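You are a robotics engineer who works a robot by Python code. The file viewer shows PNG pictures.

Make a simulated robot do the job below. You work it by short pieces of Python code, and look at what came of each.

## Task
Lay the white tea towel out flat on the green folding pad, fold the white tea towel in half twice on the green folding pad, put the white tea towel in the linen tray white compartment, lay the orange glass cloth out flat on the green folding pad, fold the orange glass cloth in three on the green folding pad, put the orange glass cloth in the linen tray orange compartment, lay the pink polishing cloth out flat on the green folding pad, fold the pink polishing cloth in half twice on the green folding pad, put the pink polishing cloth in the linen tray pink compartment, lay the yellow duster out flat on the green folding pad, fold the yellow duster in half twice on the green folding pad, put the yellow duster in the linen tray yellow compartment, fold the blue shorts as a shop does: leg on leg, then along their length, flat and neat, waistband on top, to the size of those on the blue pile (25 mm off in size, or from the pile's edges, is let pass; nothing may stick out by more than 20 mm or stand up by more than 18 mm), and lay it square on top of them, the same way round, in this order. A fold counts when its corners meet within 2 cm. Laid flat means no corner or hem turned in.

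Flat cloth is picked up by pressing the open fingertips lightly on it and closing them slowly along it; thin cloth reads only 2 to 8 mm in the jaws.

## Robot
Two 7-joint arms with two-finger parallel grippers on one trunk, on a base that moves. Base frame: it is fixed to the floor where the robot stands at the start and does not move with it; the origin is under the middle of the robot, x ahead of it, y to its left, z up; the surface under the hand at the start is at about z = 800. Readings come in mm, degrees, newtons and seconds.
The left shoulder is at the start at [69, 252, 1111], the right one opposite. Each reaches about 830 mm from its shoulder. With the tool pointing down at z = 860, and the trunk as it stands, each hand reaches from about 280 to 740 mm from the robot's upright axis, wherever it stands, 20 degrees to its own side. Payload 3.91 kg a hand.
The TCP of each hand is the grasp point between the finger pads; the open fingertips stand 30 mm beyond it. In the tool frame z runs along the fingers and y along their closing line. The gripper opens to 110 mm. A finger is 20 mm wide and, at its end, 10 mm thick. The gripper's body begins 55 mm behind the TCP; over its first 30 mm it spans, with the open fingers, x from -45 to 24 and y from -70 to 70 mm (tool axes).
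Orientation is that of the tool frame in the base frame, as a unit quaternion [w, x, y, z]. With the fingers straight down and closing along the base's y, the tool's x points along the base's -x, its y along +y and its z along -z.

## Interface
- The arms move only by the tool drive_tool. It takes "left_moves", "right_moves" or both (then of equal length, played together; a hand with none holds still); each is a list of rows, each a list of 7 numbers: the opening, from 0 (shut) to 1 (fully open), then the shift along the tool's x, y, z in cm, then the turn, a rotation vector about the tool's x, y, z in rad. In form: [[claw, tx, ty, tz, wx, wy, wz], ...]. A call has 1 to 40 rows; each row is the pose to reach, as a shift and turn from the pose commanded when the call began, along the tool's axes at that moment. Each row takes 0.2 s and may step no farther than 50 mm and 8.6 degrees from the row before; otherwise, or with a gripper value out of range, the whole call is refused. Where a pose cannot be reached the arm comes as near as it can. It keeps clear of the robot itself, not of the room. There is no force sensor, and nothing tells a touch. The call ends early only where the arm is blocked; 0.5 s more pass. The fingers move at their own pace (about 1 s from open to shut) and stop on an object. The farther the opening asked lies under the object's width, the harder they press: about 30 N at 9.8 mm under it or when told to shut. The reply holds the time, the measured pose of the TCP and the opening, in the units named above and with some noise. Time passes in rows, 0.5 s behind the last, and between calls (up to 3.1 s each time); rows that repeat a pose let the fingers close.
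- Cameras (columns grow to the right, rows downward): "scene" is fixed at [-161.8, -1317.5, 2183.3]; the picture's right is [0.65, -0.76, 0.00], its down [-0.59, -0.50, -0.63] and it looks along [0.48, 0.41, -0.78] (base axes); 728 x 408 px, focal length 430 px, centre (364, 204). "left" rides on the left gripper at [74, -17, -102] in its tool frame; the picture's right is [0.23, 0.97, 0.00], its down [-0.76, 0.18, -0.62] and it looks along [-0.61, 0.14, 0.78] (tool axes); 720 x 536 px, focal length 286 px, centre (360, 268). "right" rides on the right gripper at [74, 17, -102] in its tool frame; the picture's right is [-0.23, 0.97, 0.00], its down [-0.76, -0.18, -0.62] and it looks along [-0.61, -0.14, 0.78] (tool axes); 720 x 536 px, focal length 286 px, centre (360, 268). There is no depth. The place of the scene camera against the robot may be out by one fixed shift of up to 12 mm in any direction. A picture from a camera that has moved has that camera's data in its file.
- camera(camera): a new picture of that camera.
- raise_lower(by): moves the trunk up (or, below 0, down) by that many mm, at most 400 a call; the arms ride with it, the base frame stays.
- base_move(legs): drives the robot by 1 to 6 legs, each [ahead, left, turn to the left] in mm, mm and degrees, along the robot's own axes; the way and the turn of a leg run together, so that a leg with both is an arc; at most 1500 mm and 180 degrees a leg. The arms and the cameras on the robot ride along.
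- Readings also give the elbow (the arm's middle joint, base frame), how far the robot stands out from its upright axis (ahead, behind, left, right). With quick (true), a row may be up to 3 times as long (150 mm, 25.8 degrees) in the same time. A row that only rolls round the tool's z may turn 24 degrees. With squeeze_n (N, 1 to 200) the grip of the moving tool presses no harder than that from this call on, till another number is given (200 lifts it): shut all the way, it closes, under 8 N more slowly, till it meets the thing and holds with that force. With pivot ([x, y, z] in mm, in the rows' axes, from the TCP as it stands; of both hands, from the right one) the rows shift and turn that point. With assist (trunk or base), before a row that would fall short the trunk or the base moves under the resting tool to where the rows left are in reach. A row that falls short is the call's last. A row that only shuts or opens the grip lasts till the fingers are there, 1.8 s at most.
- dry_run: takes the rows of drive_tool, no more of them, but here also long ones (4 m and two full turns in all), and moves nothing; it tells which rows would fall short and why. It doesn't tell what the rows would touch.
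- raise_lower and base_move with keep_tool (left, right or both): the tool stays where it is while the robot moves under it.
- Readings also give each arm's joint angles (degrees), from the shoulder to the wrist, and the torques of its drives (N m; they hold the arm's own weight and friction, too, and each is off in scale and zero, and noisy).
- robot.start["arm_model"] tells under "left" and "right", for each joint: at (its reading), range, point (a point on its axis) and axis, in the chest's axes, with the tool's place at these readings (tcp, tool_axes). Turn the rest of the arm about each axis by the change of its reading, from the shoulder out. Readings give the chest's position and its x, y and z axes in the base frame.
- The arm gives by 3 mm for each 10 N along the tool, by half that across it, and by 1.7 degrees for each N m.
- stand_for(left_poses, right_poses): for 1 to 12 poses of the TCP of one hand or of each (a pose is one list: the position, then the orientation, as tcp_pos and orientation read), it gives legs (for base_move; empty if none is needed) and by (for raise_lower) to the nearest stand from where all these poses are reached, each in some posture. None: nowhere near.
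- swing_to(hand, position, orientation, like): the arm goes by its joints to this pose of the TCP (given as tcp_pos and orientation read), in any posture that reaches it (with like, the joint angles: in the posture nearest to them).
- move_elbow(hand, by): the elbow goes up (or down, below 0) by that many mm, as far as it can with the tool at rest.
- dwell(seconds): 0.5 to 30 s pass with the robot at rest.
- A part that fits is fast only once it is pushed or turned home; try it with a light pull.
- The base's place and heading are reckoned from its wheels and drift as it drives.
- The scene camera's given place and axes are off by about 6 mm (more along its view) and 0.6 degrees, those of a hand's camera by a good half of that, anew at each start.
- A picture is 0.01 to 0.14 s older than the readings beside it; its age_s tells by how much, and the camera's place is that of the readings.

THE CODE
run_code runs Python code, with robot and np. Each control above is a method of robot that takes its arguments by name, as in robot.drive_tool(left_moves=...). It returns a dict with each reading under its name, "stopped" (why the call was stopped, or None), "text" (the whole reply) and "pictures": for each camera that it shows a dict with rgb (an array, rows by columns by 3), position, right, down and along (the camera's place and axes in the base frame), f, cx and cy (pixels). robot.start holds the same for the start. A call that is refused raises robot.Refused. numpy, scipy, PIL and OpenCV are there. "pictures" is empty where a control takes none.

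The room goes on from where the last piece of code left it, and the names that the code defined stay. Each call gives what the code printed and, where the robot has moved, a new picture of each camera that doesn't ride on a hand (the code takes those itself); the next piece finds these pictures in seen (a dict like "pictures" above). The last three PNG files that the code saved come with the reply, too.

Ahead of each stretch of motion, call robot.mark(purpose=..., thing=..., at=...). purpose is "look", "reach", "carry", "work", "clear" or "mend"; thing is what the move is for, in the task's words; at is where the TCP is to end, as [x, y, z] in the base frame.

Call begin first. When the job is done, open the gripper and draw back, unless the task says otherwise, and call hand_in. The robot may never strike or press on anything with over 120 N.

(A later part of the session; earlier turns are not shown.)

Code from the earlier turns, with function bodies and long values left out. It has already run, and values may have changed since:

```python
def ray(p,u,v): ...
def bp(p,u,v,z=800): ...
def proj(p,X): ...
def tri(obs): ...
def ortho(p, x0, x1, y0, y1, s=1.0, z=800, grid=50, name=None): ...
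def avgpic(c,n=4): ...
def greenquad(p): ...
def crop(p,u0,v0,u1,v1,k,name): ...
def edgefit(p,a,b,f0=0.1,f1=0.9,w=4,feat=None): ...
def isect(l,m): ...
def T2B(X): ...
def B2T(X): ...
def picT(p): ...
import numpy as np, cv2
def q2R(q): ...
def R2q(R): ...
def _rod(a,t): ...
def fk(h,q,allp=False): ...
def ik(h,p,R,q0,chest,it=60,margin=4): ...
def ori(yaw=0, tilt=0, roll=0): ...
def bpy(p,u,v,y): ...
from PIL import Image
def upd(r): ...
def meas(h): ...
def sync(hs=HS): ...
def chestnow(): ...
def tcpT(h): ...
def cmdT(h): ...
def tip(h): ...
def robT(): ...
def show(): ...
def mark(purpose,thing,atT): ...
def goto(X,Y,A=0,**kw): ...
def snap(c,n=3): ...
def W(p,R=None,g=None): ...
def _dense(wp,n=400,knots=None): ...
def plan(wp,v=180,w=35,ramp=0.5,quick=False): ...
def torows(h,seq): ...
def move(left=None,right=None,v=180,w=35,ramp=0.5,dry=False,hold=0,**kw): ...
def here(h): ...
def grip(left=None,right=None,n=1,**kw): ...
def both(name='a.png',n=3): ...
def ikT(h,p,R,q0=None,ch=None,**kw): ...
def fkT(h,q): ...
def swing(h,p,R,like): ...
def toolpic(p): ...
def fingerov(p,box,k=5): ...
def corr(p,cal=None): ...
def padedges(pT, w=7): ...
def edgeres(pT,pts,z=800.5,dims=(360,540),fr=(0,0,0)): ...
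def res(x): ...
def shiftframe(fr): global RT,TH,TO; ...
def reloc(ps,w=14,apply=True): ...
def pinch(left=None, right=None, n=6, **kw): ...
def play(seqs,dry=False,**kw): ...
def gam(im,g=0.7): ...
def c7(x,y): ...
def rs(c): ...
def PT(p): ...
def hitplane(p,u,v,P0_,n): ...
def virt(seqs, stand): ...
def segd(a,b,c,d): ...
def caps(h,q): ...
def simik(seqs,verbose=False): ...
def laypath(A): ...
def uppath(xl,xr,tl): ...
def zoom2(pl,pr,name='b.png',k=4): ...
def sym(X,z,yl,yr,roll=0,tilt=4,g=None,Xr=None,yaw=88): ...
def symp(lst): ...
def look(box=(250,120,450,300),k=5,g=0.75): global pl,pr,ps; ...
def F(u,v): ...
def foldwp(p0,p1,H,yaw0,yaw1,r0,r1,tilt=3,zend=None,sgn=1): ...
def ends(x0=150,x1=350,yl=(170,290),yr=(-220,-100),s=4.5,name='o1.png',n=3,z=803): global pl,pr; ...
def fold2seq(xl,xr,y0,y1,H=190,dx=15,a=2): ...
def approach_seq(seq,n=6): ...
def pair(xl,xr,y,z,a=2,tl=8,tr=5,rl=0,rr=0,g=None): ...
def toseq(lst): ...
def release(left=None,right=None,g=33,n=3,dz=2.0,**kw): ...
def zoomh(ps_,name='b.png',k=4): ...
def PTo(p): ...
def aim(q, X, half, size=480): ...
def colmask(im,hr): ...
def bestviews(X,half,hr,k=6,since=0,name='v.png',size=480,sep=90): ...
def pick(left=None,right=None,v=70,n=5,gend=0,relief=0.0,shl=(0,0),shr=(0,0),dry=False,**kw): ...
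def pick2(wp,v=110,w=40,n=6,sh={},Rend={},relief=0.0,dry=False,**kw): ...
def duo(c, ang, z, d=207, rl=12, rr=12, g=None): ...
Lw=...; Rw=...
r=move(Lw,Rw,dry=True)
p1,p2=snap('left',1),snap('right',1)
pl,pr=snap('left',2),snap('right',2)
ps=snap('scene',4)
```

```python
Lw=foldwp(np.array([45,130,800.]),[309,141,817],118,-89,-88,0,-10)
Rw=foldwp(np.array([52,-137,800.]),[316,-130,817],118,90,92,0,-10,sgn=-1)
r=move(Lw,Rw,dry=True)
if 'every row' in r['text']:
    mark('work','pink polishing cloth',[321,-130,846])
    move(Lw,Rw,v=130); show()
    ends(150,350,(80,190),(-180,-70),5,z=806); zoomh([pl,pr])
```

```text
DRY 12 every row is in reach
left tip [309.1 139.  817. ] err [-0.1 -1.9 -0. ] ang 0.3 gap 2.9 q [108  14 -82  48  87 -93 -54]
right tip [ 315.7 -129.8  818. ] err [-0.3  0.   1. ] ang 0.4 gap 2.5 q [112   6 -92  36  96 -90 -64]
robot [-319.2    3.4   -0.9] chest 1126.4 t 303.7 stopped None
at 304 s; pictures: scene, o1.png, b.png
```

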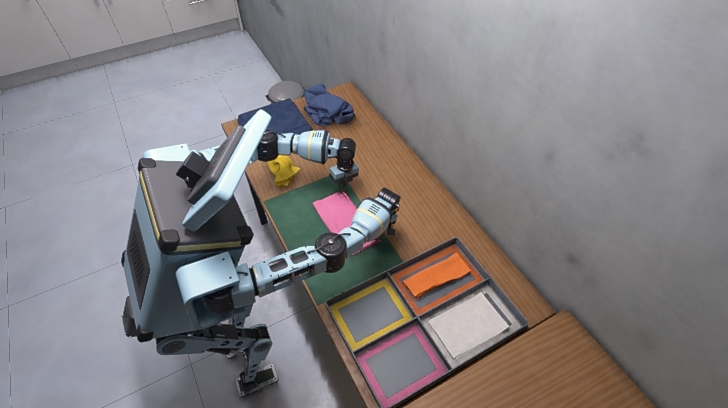

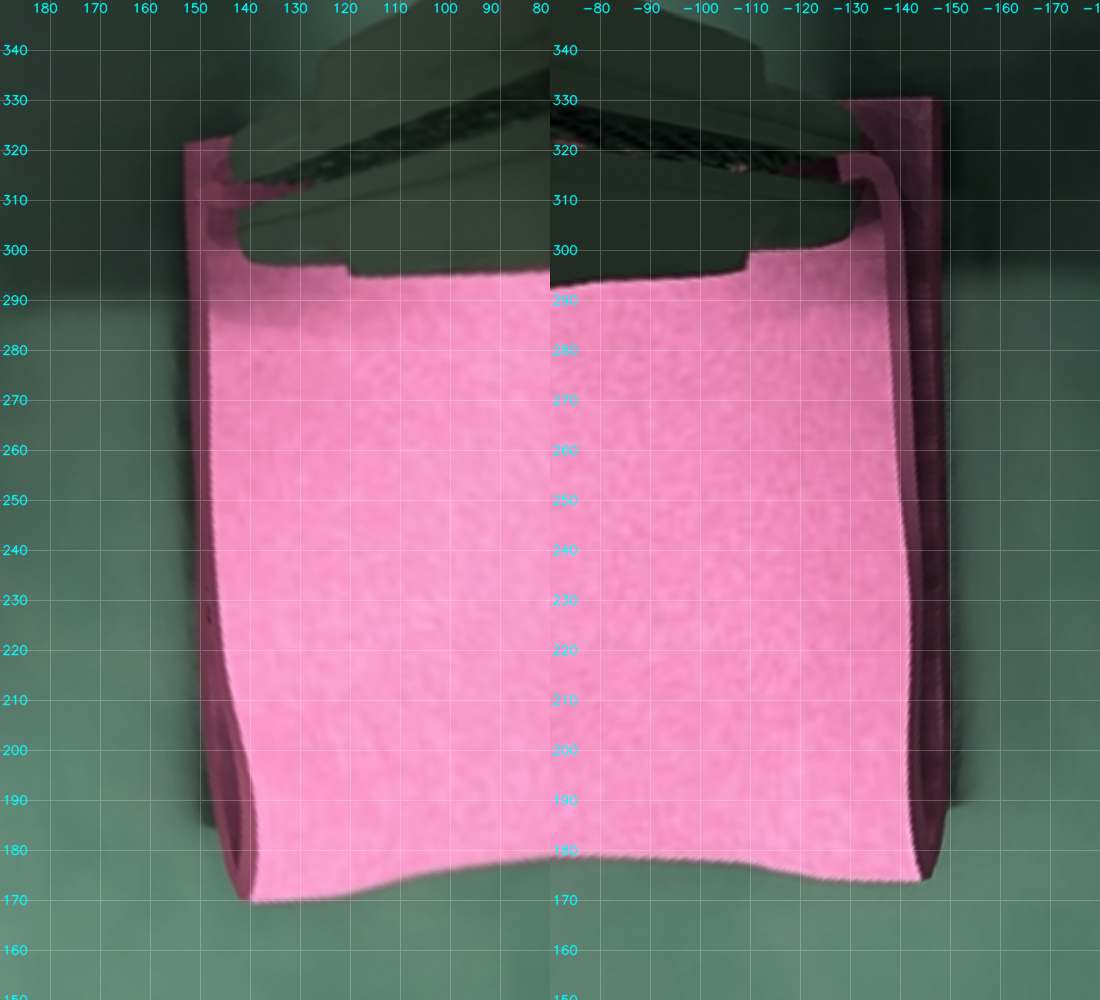

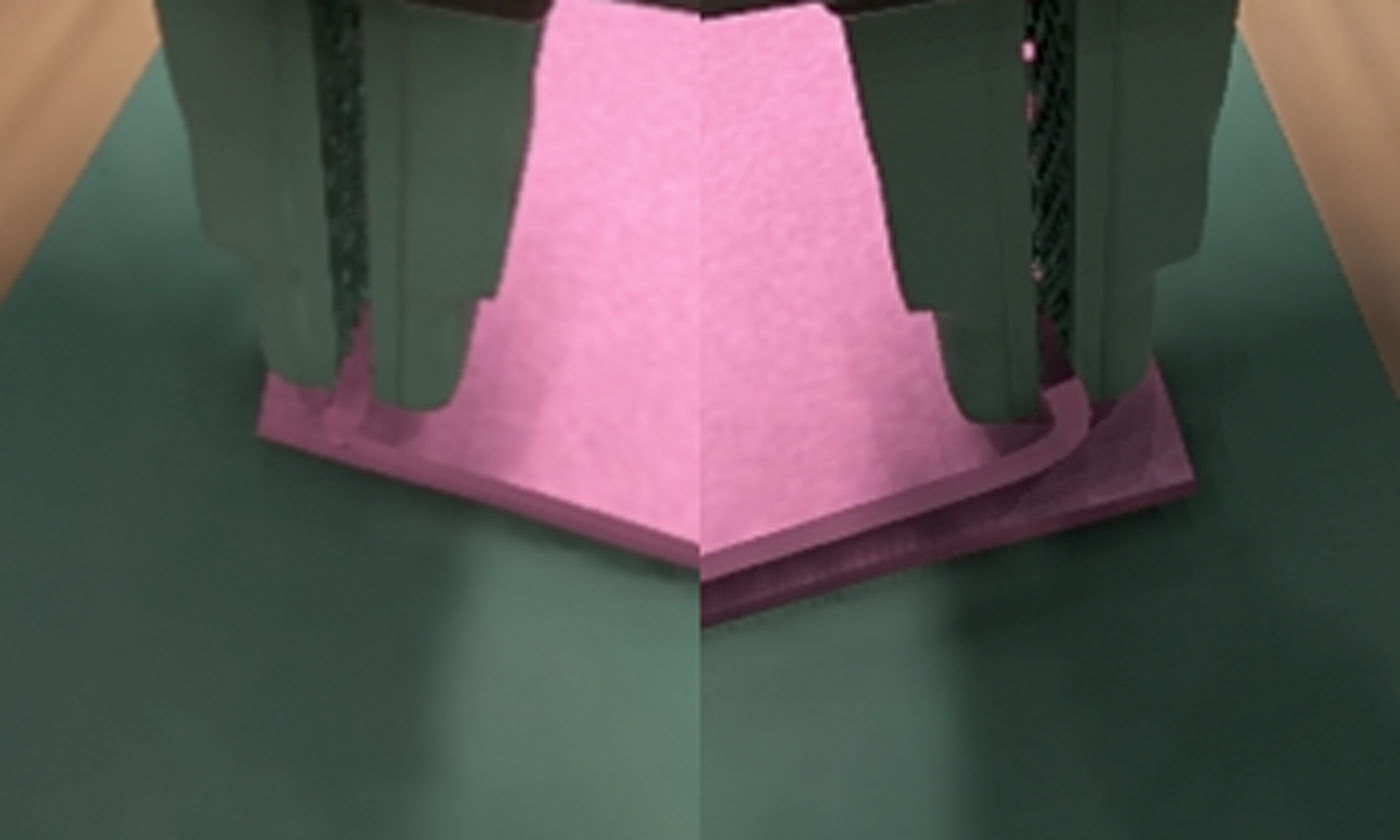

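```python
mark('clear','pink polishing cloth',[300,-130,910])
move([W([310,138.5,815],ori(-88,3,-8))],[W([317,-133,815],ori(92,3,8))],v=30)
release((8,0),(8,0),g=33,dz=2)
move([W([318,138,840],ori(-88,3,-3)),W([290,135,880],ori(-85,3,0))],[W([325,-133,840],ori(92,3,3)),W([305,-128,880],ori(95,3,0))],v=110); show()
ends(150,350,(80,190),(-180,-70),5,z=808); zoomh([pl,pr])
```

```text
left tip [290.4 133.  881.2] err [ 0.4 -2.1  1.2] ang 0.4 gap 32.8 q [114  24 -84  73  86 -90 -36]
right tip [ 305.6 -128.7  879.6] err [ 0.5 -0.8 -0.4] ang 0.3 gap 32.9 q [119  19 -94  64  94 -85 -50]
robot [-319.2    3.4   -0.9] chest 1123.2 t 307.0 stopped None
at 307 s; pictures: scene, o1.png, b.png
```

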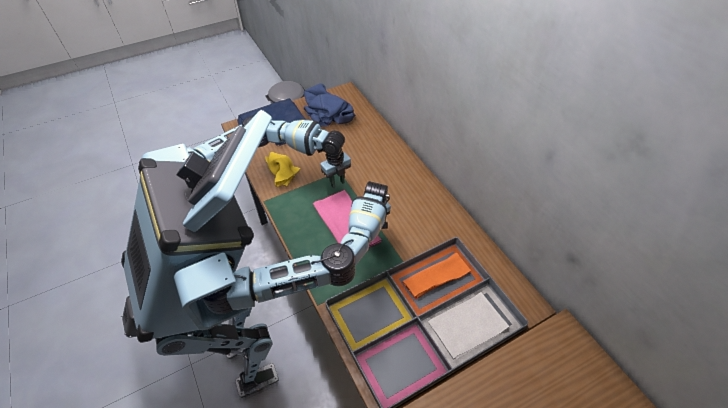

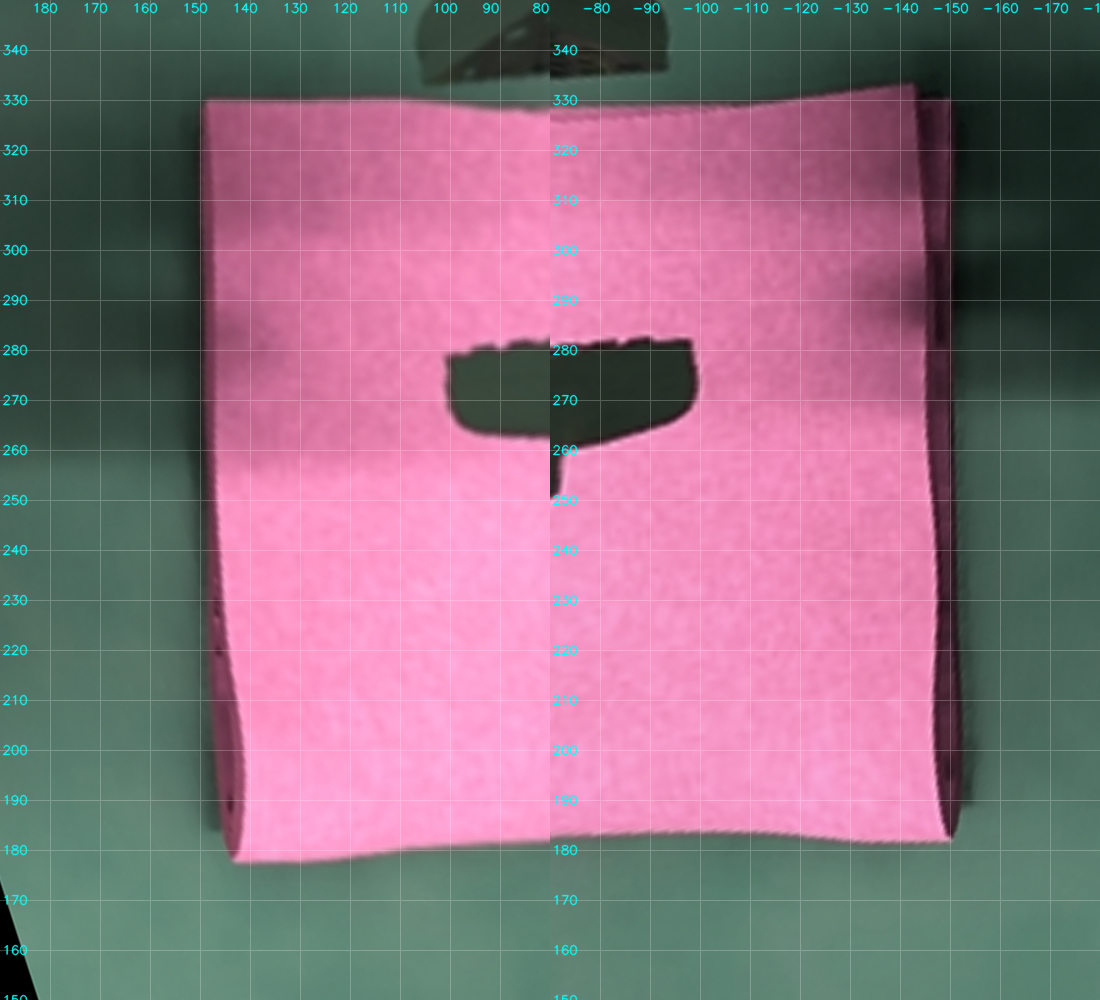

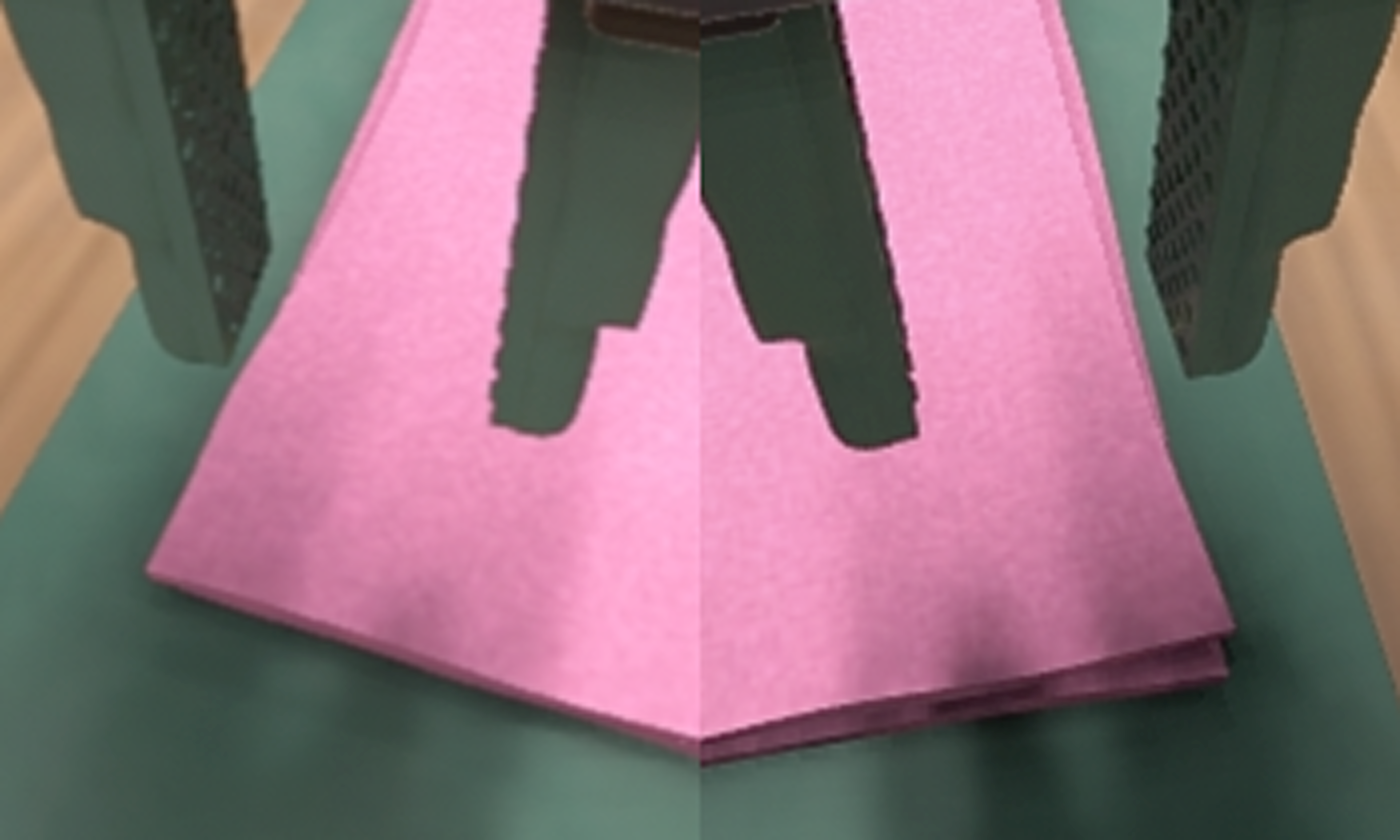

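```python
mark('reach','pink polishing cloth',[314,-150,885])
goto(-225,-100,0)
Lw=[W([260,-40,890],ori(-40,6,5),34),W([197,-141,850],ori(0,6,10),34)]
Rw=[W([370,-200,890],ori(140,4,-5),34),W([314,-139,850],ori(180,4,-10),34)]
r=move(Lw,Rw,dry=True); print(simik(plan({'left':Lw,'right':Rw})))
if 'every row' in r['text']:
    move(Lw,Rw,v=200,w=45); show()
    pl,pr=both(n=4); reloc([pl,pr],w=8)
    Image.fromarray(np.hstack([ortho(PT(pl),150,350,-190,-70,4.8,z=806,grid=10),ortho(PT(pr),150,350,-190,-70,4.8,z=806,grid=10)])).save('o1.png')
```

```text
DRY 15 every row is in reach
(np.float64(0.2728575824560856), np.float64(29.74244444595564))
left tip [ 196.  -140.2  850.3] err [-1.   0.9  0.3] ang 0.3 gap 32.8 q [ 111    2  -91   97   77 -100   95]
right tip [ 312.9 -138.7  849. ] err [-1.2  0.2 -1. ] ang 0.3 gap 32.9 q [ 113   19  -90   82   93  -80 -118]
robot [-2.260e+02 -1.015e+02 -1.000e-01] chest 1126.0 t 312.1 stopped None
reloc [ 2.68 -1.9  -0.47] [[12, 11, 15, 0], [20, 19, 11, 0]] res 0.65
at 312 s; pictures: scene, a.png, o1.png
```

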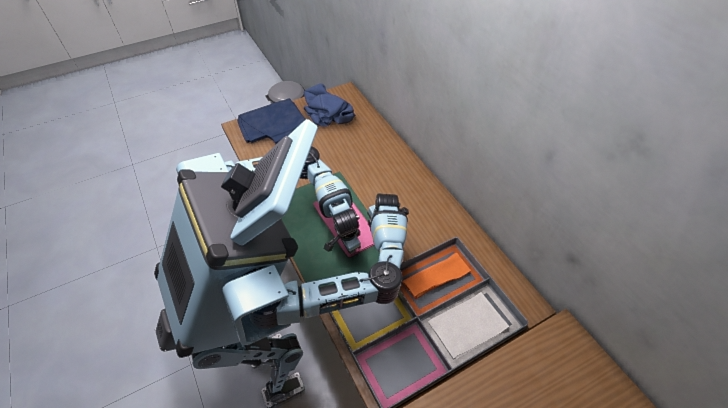

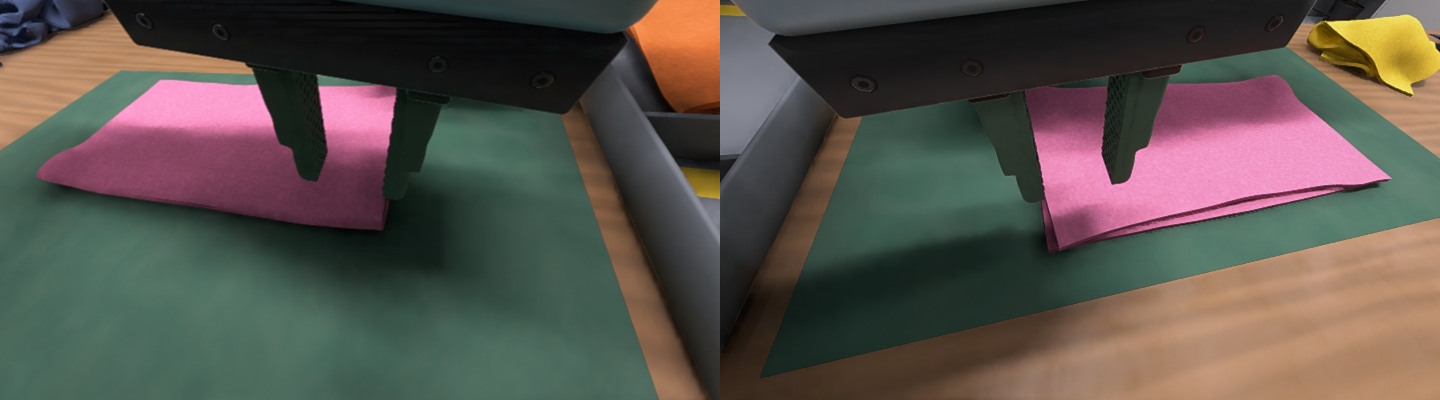

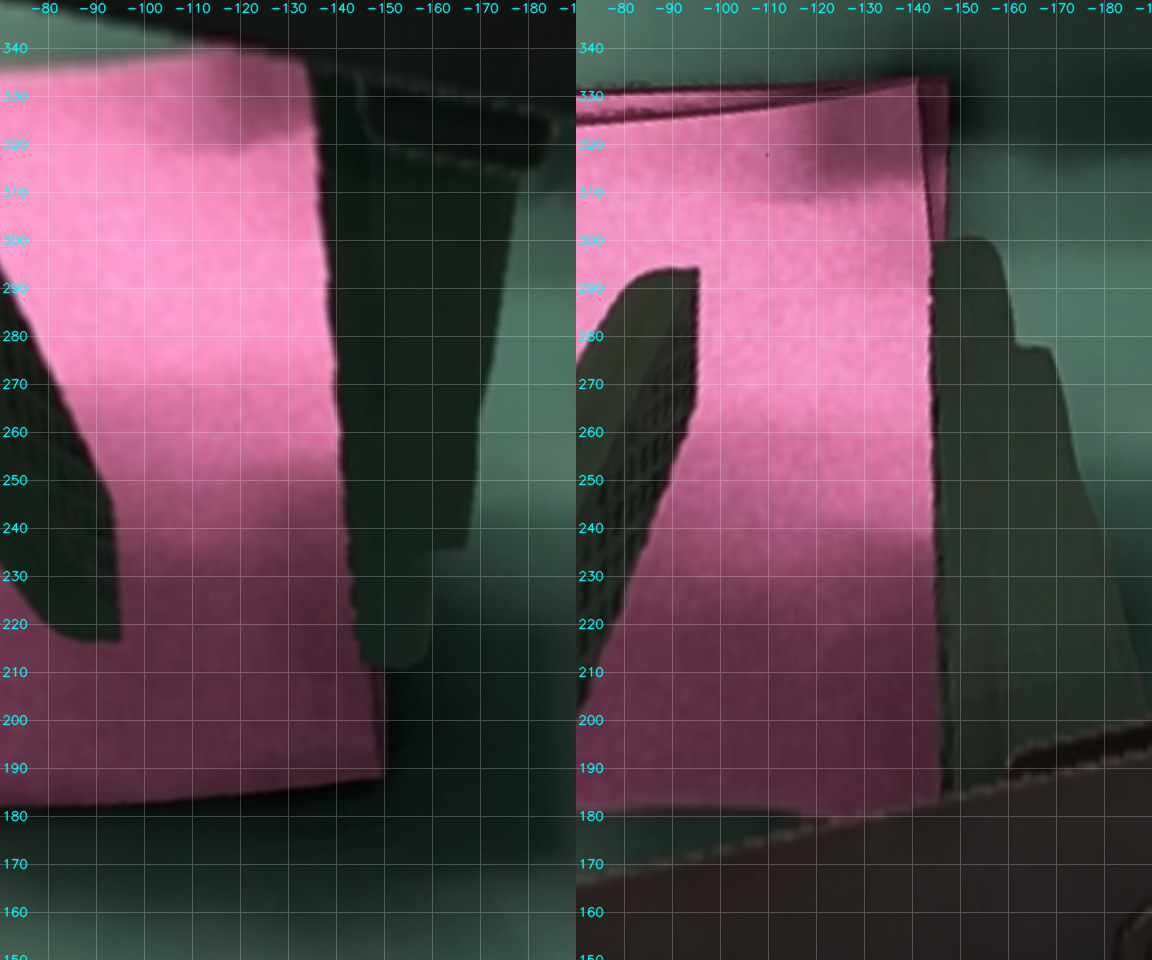

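```python
mark('reach','pink polishing cloth',[317,-130,836])
pick2({'left':[W([200,-138,824],ori(0,5,11),34),W([200,-138,803.5])],'right':[W([317,-136,824],ori(180,3,-11),34),W([317,-136,803.5])]},v=60,n=6,sh={'left':(0,10),'right':(0,10)},Rend={'left':ori(0,5,17),'right':ori(180,3,-17)},relief=2.5); show()
p1,p2=snap('left',1),snap('right',1); zoomh([p1,p2],'a.png')
mark('work','pink polishing cloth',[317,-118,868])
move([W([200,-116,840],ori(0,6,10))],[W([317,-114,840],ori(180,4,-10))],v=70); show()
pl,pr=snap('left',2),snap('right',2); zoomh([pl,pr],'b.png')
```

```text
left tip [ 197.9 -129.4  808.3] err [-2.1 -1.3  2.3] ang 0.2 gap 5.8 q [ 109   -2  -96   90   76 -101   93]
right tip [ 318.7 -126.6  807. ] err [ 1.7 -0.6  1. ] ang 0.3 gap 7.9 q [ 108   21  -90   82   91  -71 -121]
robot [-227.9 -101.4    0.4] chest 1121.7 t 315.2 stopped None
left tip [ 199.9 -116.5  838.6] err [-0.3 -0.5 -1.4] ang 0.3 gap 3.7 q [111   6 -92 100  77 -98  94]
right tip [ 317.4 -113.5  840.1] err [0.3 0.4 0.1] ang 0.3 gap 4.2 q [ 112   16  -90   78   93  -79 -118]
robot [-227.9 -101.4    0.4] chest 1123.8 t 317.0 stopped None
at 317 s; pictures: scene, a.png, b.png
```

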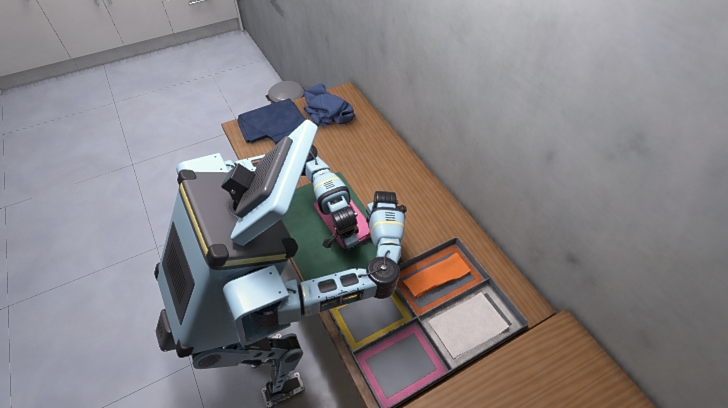

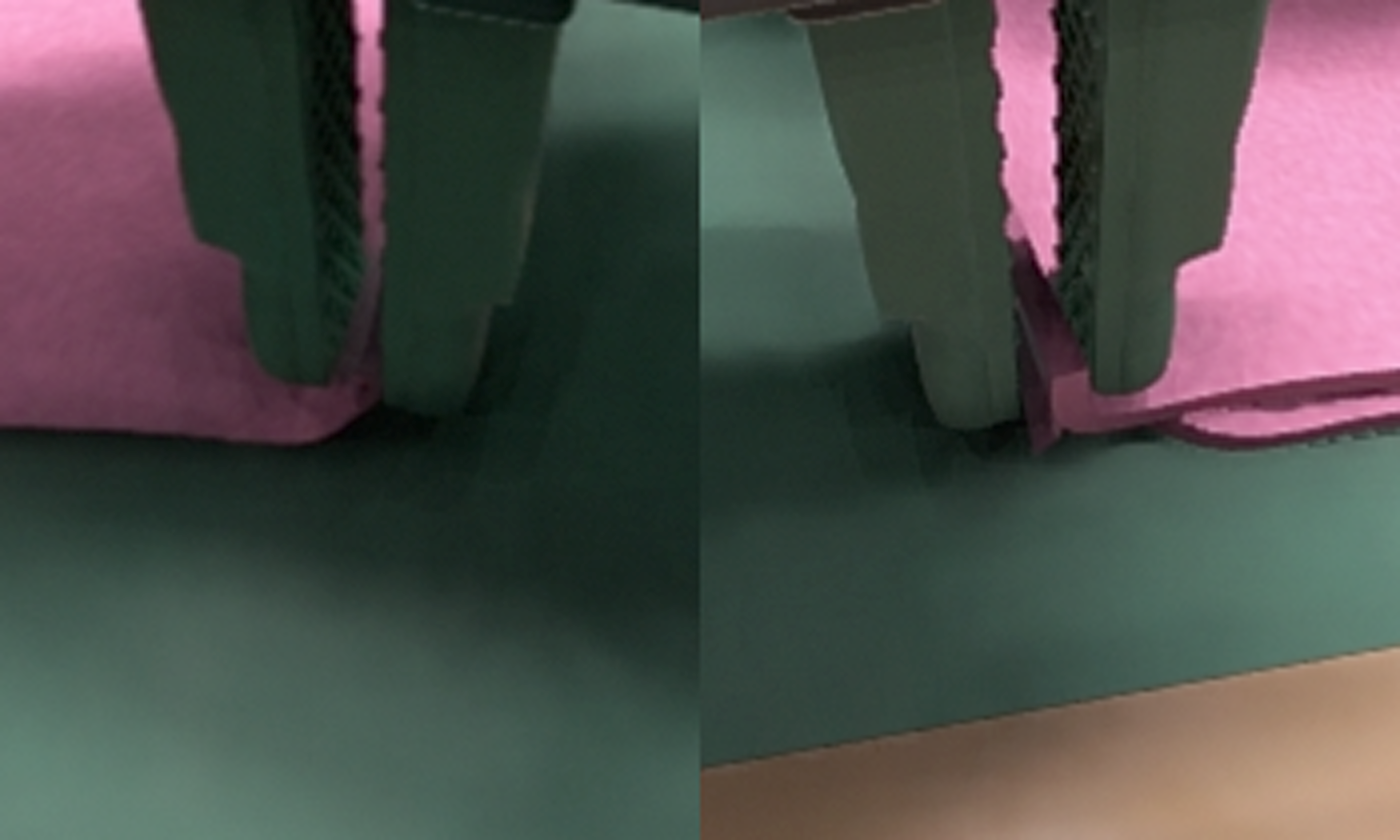

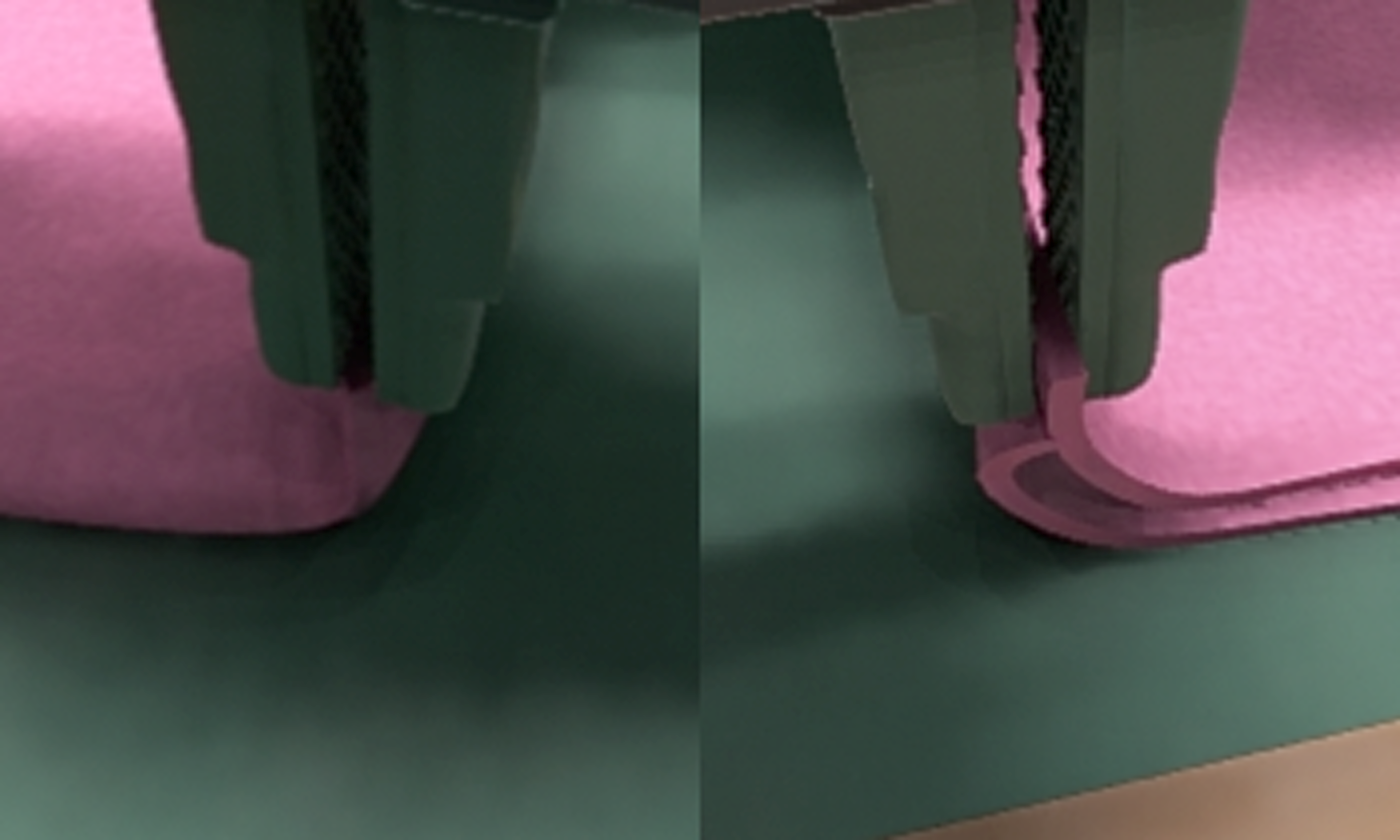

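```python
import inspect
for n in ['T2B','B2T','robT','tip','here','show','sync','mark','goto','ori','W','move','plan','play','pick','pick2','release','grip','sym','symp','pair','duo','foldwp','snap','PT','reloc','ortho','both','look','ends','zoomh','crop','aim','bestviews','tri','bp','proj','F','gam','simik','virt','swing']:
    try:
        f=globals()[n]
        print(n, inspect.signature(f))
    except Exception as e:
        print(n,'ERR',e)
show()
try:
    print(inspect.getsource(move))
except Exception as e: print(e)
```

```text
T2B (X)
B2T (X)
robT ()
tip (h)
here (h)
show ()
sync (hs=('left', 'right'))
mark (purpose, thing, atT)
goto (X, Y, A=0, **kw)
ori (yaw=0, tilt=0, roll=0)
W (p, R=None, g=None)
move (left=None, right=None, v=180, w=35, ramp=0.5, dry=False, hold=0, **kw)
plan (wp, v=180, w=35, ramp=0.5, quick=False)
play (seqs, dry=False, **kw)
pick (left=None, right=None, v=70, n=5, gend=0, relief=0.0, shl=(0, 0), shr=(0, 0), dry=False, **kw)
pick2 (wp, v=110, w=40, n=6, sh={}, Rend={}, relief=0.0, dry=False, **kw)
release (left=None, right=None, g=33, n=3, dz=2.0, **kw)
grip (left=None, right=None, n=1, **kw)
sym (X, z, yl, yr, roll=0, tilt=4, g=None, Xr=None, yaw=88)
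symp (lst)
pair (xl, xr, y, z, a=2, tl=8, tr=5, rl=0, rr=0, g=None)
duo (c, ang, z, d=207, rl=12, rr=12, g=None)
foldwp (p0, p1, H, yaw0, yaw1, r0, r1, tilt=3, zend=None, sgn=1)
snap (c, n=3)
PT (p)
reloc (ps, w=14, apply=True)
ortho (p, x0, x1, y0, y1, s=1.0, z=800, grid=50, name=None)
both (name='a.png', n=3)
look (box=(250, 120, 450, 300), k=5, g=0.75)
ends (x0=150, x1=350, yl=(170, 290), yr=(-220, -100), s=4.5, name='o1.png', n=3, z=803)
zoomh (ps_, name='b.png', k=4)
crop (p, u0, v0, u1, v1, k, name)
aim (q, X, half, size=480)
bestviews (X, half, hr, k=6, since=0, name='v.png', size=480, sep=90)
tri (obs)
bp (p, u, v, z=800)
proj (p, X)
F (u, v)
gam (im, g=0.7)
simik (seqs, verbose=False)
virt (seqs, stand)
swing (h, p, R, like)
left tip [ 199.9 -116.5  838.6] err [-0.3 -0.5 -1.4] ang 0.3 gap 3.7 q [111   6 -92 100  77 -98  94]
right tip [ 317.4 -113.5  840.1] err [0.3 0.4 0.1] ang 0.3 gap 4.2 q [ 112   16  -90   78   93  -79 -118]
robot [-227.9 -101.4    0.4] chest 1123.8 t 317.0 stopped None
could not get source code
at 317 s; pictures: none, as the robot has not moved
```

```python
pl,pr=both()
look()
r=move(left=[W((198,-100,865),ori(0,6,10)),W((197,-80,880),ori(0,6,10))],right=[W((315,-97,865),ori(180,4,-10)),W((314,-77,880),ori(180,4,-10))],v=120,dry=True)
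print(r['text'][:600])
```

```text
DRY 5 every row is in reach
every row is in reach
at 317 s; pictures: scene, a.png, b.png
```

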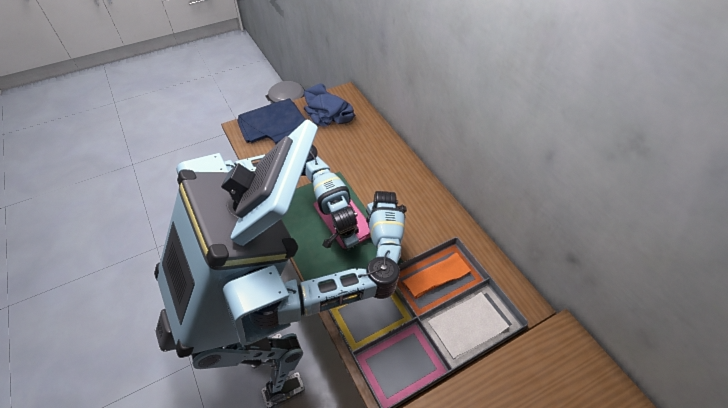

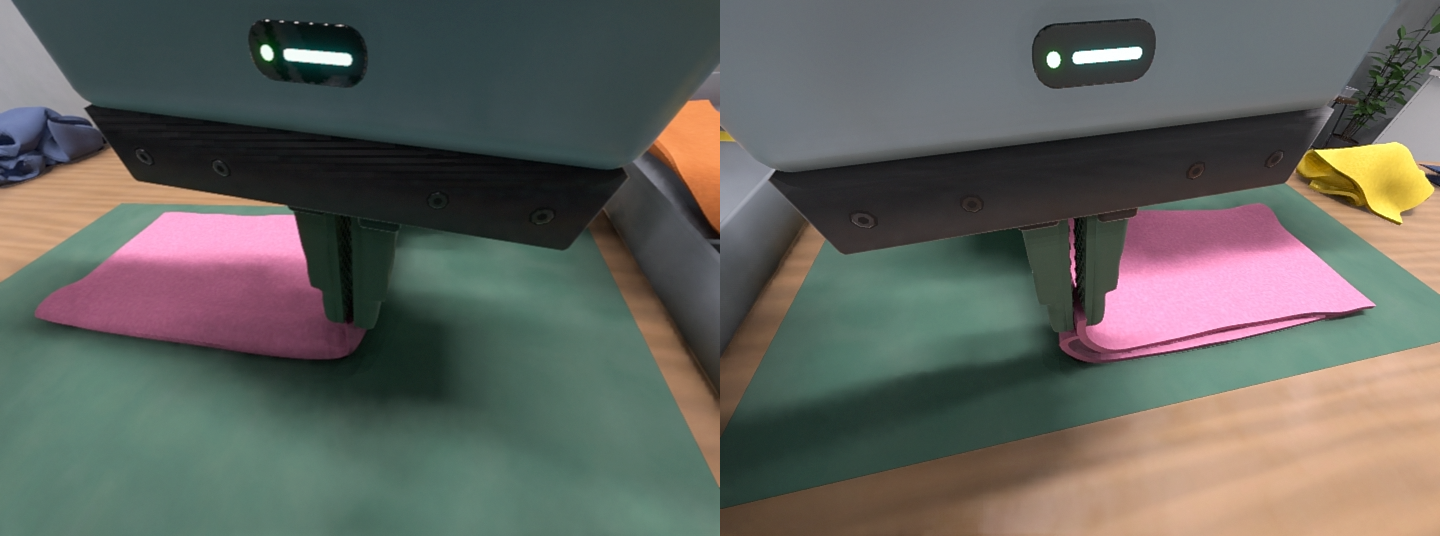

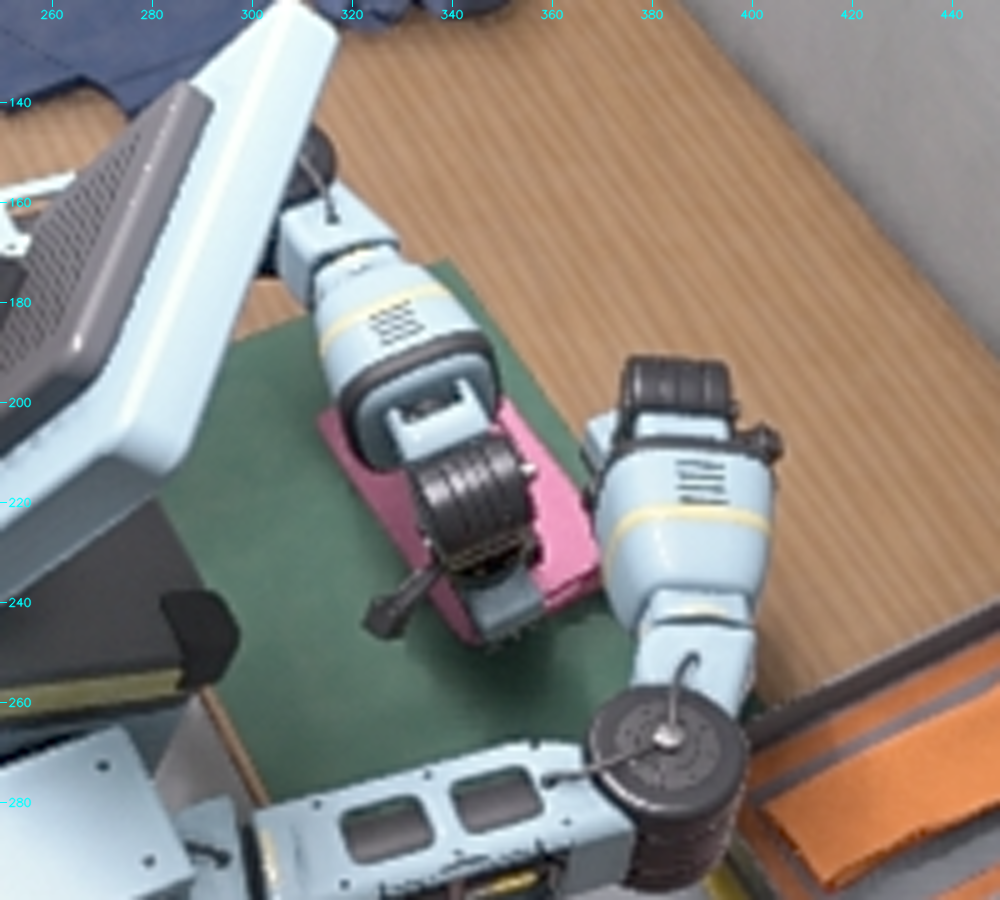

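```python
mark('work','pink polishing cloth',(255,80,910))
r=move(left=[W((198,-100,865),ori(0,6,6)),W((197,-80,888),ori(0,6,0))],right=[W((315,-97,865),ori(180,4,-6)),W((314,-77,888),ori(180,4,0))],v=120)
x,y,_=robT(); goto(x,y+160,0)
show()
pl,pr=both()
reloc([pl,pr])
show()
```

```text
left tip [194.9  77.8 888.1] err [0. 0. 0.] ang 0.0 gap 3.6 q [113  18 -84 112  80 -96  93]
right tip [313.   80.6 887.5] err [0. 0. 0.] ang 0.0 gap 4.0 q [ 120    4  -92   69   95  -90 -115]
robot [-230.4   54.3    0.3] chest 1120.9 t 320.9 stopped None
reloc [-0.72  2.04  0.04] [[22, 18, 0, 0], [20, 13, 5, 1]] res 0.35
left tip [195.7  75.6 888.1] err [0. 0. 0.] ang 0.0 gap 3.6 q [113  18 -84 112  80 -96  93]
right tip [313.8  78.3 887.5] err [0. 0. 0.] ang 0.0 gap 4.0 q [ 120    4  -92   69   95  -90 -115]
robot [-229.7   52.4    0.3] chest 1120.9 t 320.9 stopped None
at 321 s; pictures: scene, a.png
```

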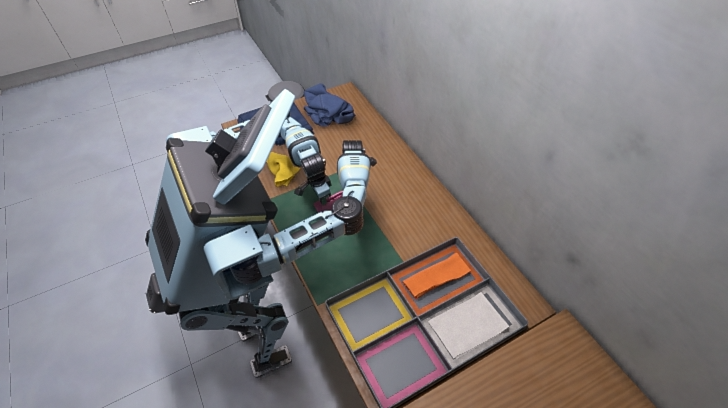

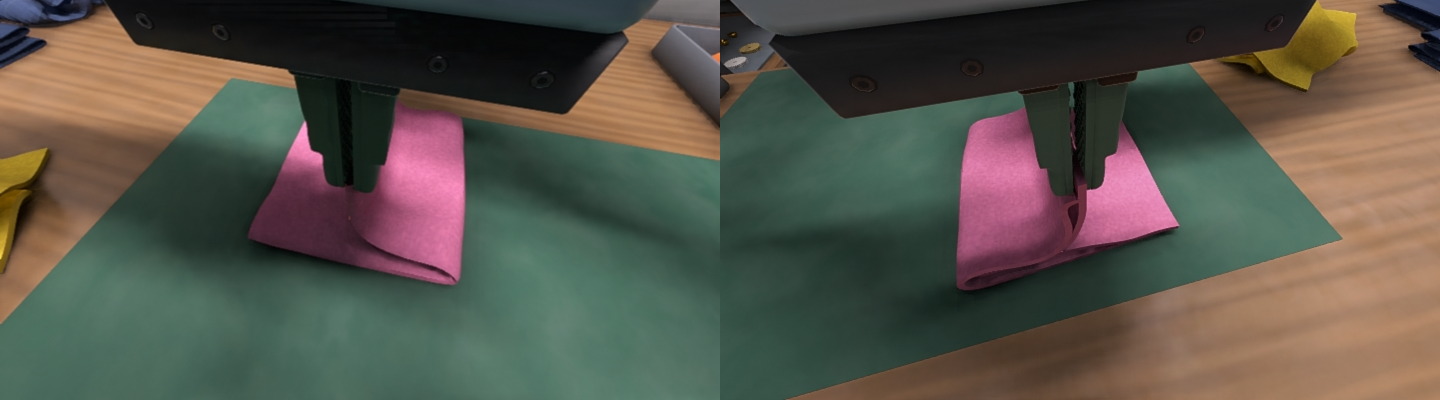

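```python
from PIL import Image
a=ortho(PT(pl),150,360,-40,190,3.5,z=806,grid=20,name='o1.png')
b=ortho(PT(pr),150,360,-40,190,3.5,z=806,grid=20,name='o2.png')
```

```text
at 321 s; pictures: o1.png, o2.png
```

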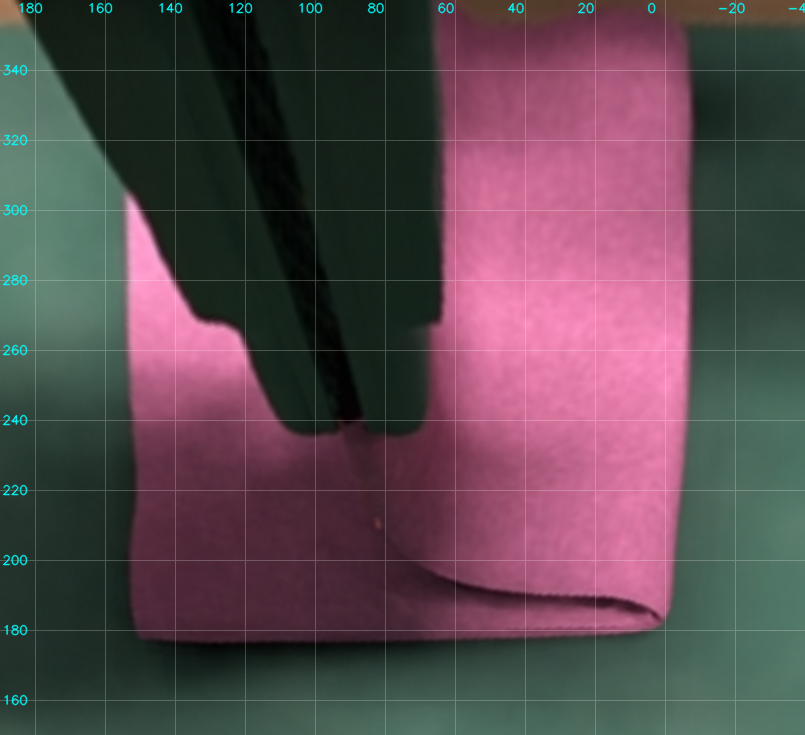

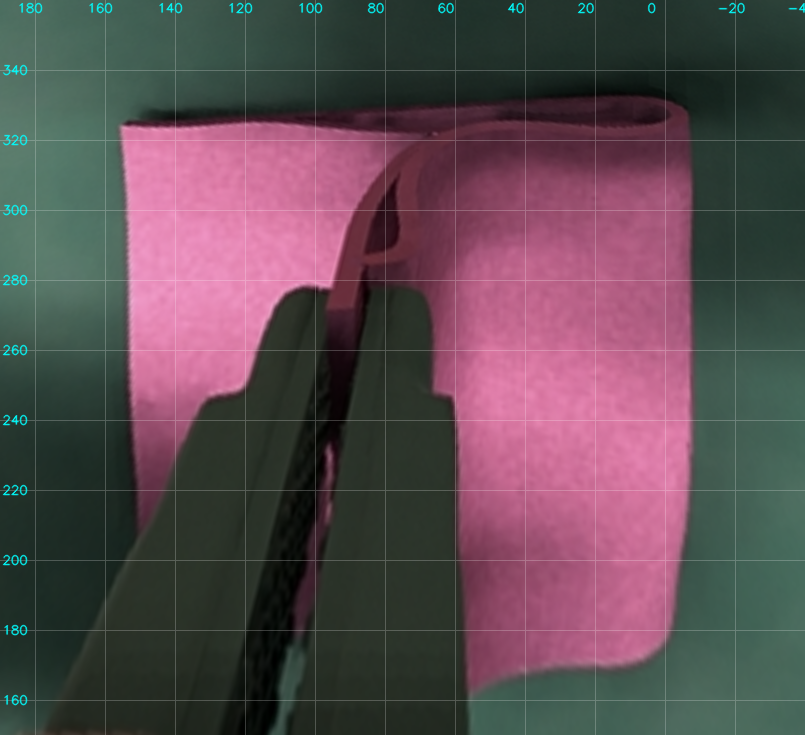

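```python
mark('work','pink polishing cloth',(252,139,853))
L=[W((195,108,870),ori(0,6,-6)),W((194,130,843),ori(0,6,-12)),W((193.5,138,824),ori(0,6,-16))]
Rr=[W((312,110,870),ori(180,4,6)),W((310,131,843),ori(180,4,12)),W((309,139,824),ori(180,4,16))]
r=move(left=L,right=Rr,v=100,dry=True)
if 'every row' in r['text']:
    r=move(left=L,right=Rr,v=100)
    show()
    pl,pr=both()
    zoomh([pl,pr])
```

```text
DRY 8 right hand would fall short: row 6, 7, 8 (row 6: the arm would meet the robot's body; short by 9.0 mm and 1.0 degrees; no clear posture reaches the last pose from here; it does with the base 0.0 mm ahead and 100.0 to the left; it does with the tool turned by [28.0, -11.0, -2.0] degrees about the base axes; with assist the robot looks for a place from which the rows are in reach)
at 321 s; pictures: scene
```

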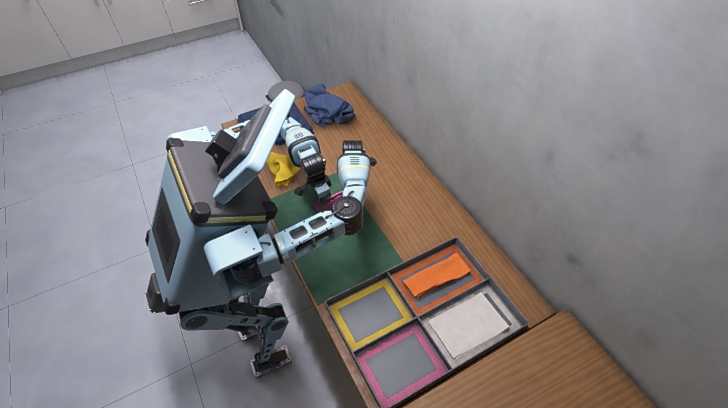

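```python
for rl,rr in [(-10,0),(-10,5),(-5,-5),(-12,8)]:
    L=[W((195,108,870),ori(0,6,rl*.4)),W((194,130,843),ori(0,6,rl*.8)),W((193.5,138,824),ori(0,6,rl))]
    Rr=[W((312,110,870),ori(180,4,rr*.4)),W((310,131,843),ori(180,4,rr*.8)),W((309,139,824),ori(180,4,rr))]
    print(rl,rr); r=move(left=L,right=Rr,v=100,dry=True)
    print(simik(plan({'left':L,'right':Rr},100)))
```

```text
-10 0
DRY 8 every row is in reach
(np.float64(0.2581676827125778), np.float64(34.32338322915868))
-10 5
DRY 8 every row is in reach
(np.float64(0.2581676827125778), np.float64(33.99132990776715))
-5 -5
DRY 8 every row is in reach
(np.float64(0.25373486910026233), np.float64(34.3439112471857))
-12 8
DRY 8 every row is in reach
(np.float64(0.2818307567315717), np.float64(33.917186207765866))
at 321 s; pictures: scene
```

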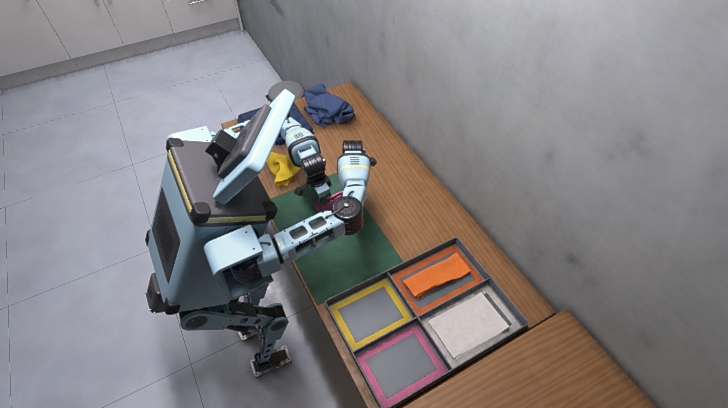

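```python
rl,rr=-10,6
L=[W((195,108,870),ori(0,6,rl*.4)),W((194,130,843),ori(0,6,rl*.8)),W((193.5,138,824),ori(0,6,rl))]
Rr=[W((312,110,870),ori(180,4,rr*.4)),W((310,131,843),ori(180,4,rr*.8)),W((309,139,824),ori(180,4,rr))]
mark('work','pink polishing cloth',(252,139,853))
r=move(left=L,right=Rr,v=100)
show()
pl,pr=both()
zoomh([pl,pr])
```

```text
left tip [193.  137.1 823.4] err [-0.4 -0.9 -0.6] ang 0.2 gap 3.6 q [102  36 -85 122  71 -82  84]
right tip [310.1 139.7 824.5] err [0.9 0.6 0.5] ang 0.2 gap 3.9 q [ 114  -13  -96   49   90  -90 -118]
robot [-229.8   52.6    0.3] chest 1120.9 t 322.8 stopped None
at 323 s; pictures: scene, a.png, b.png
```

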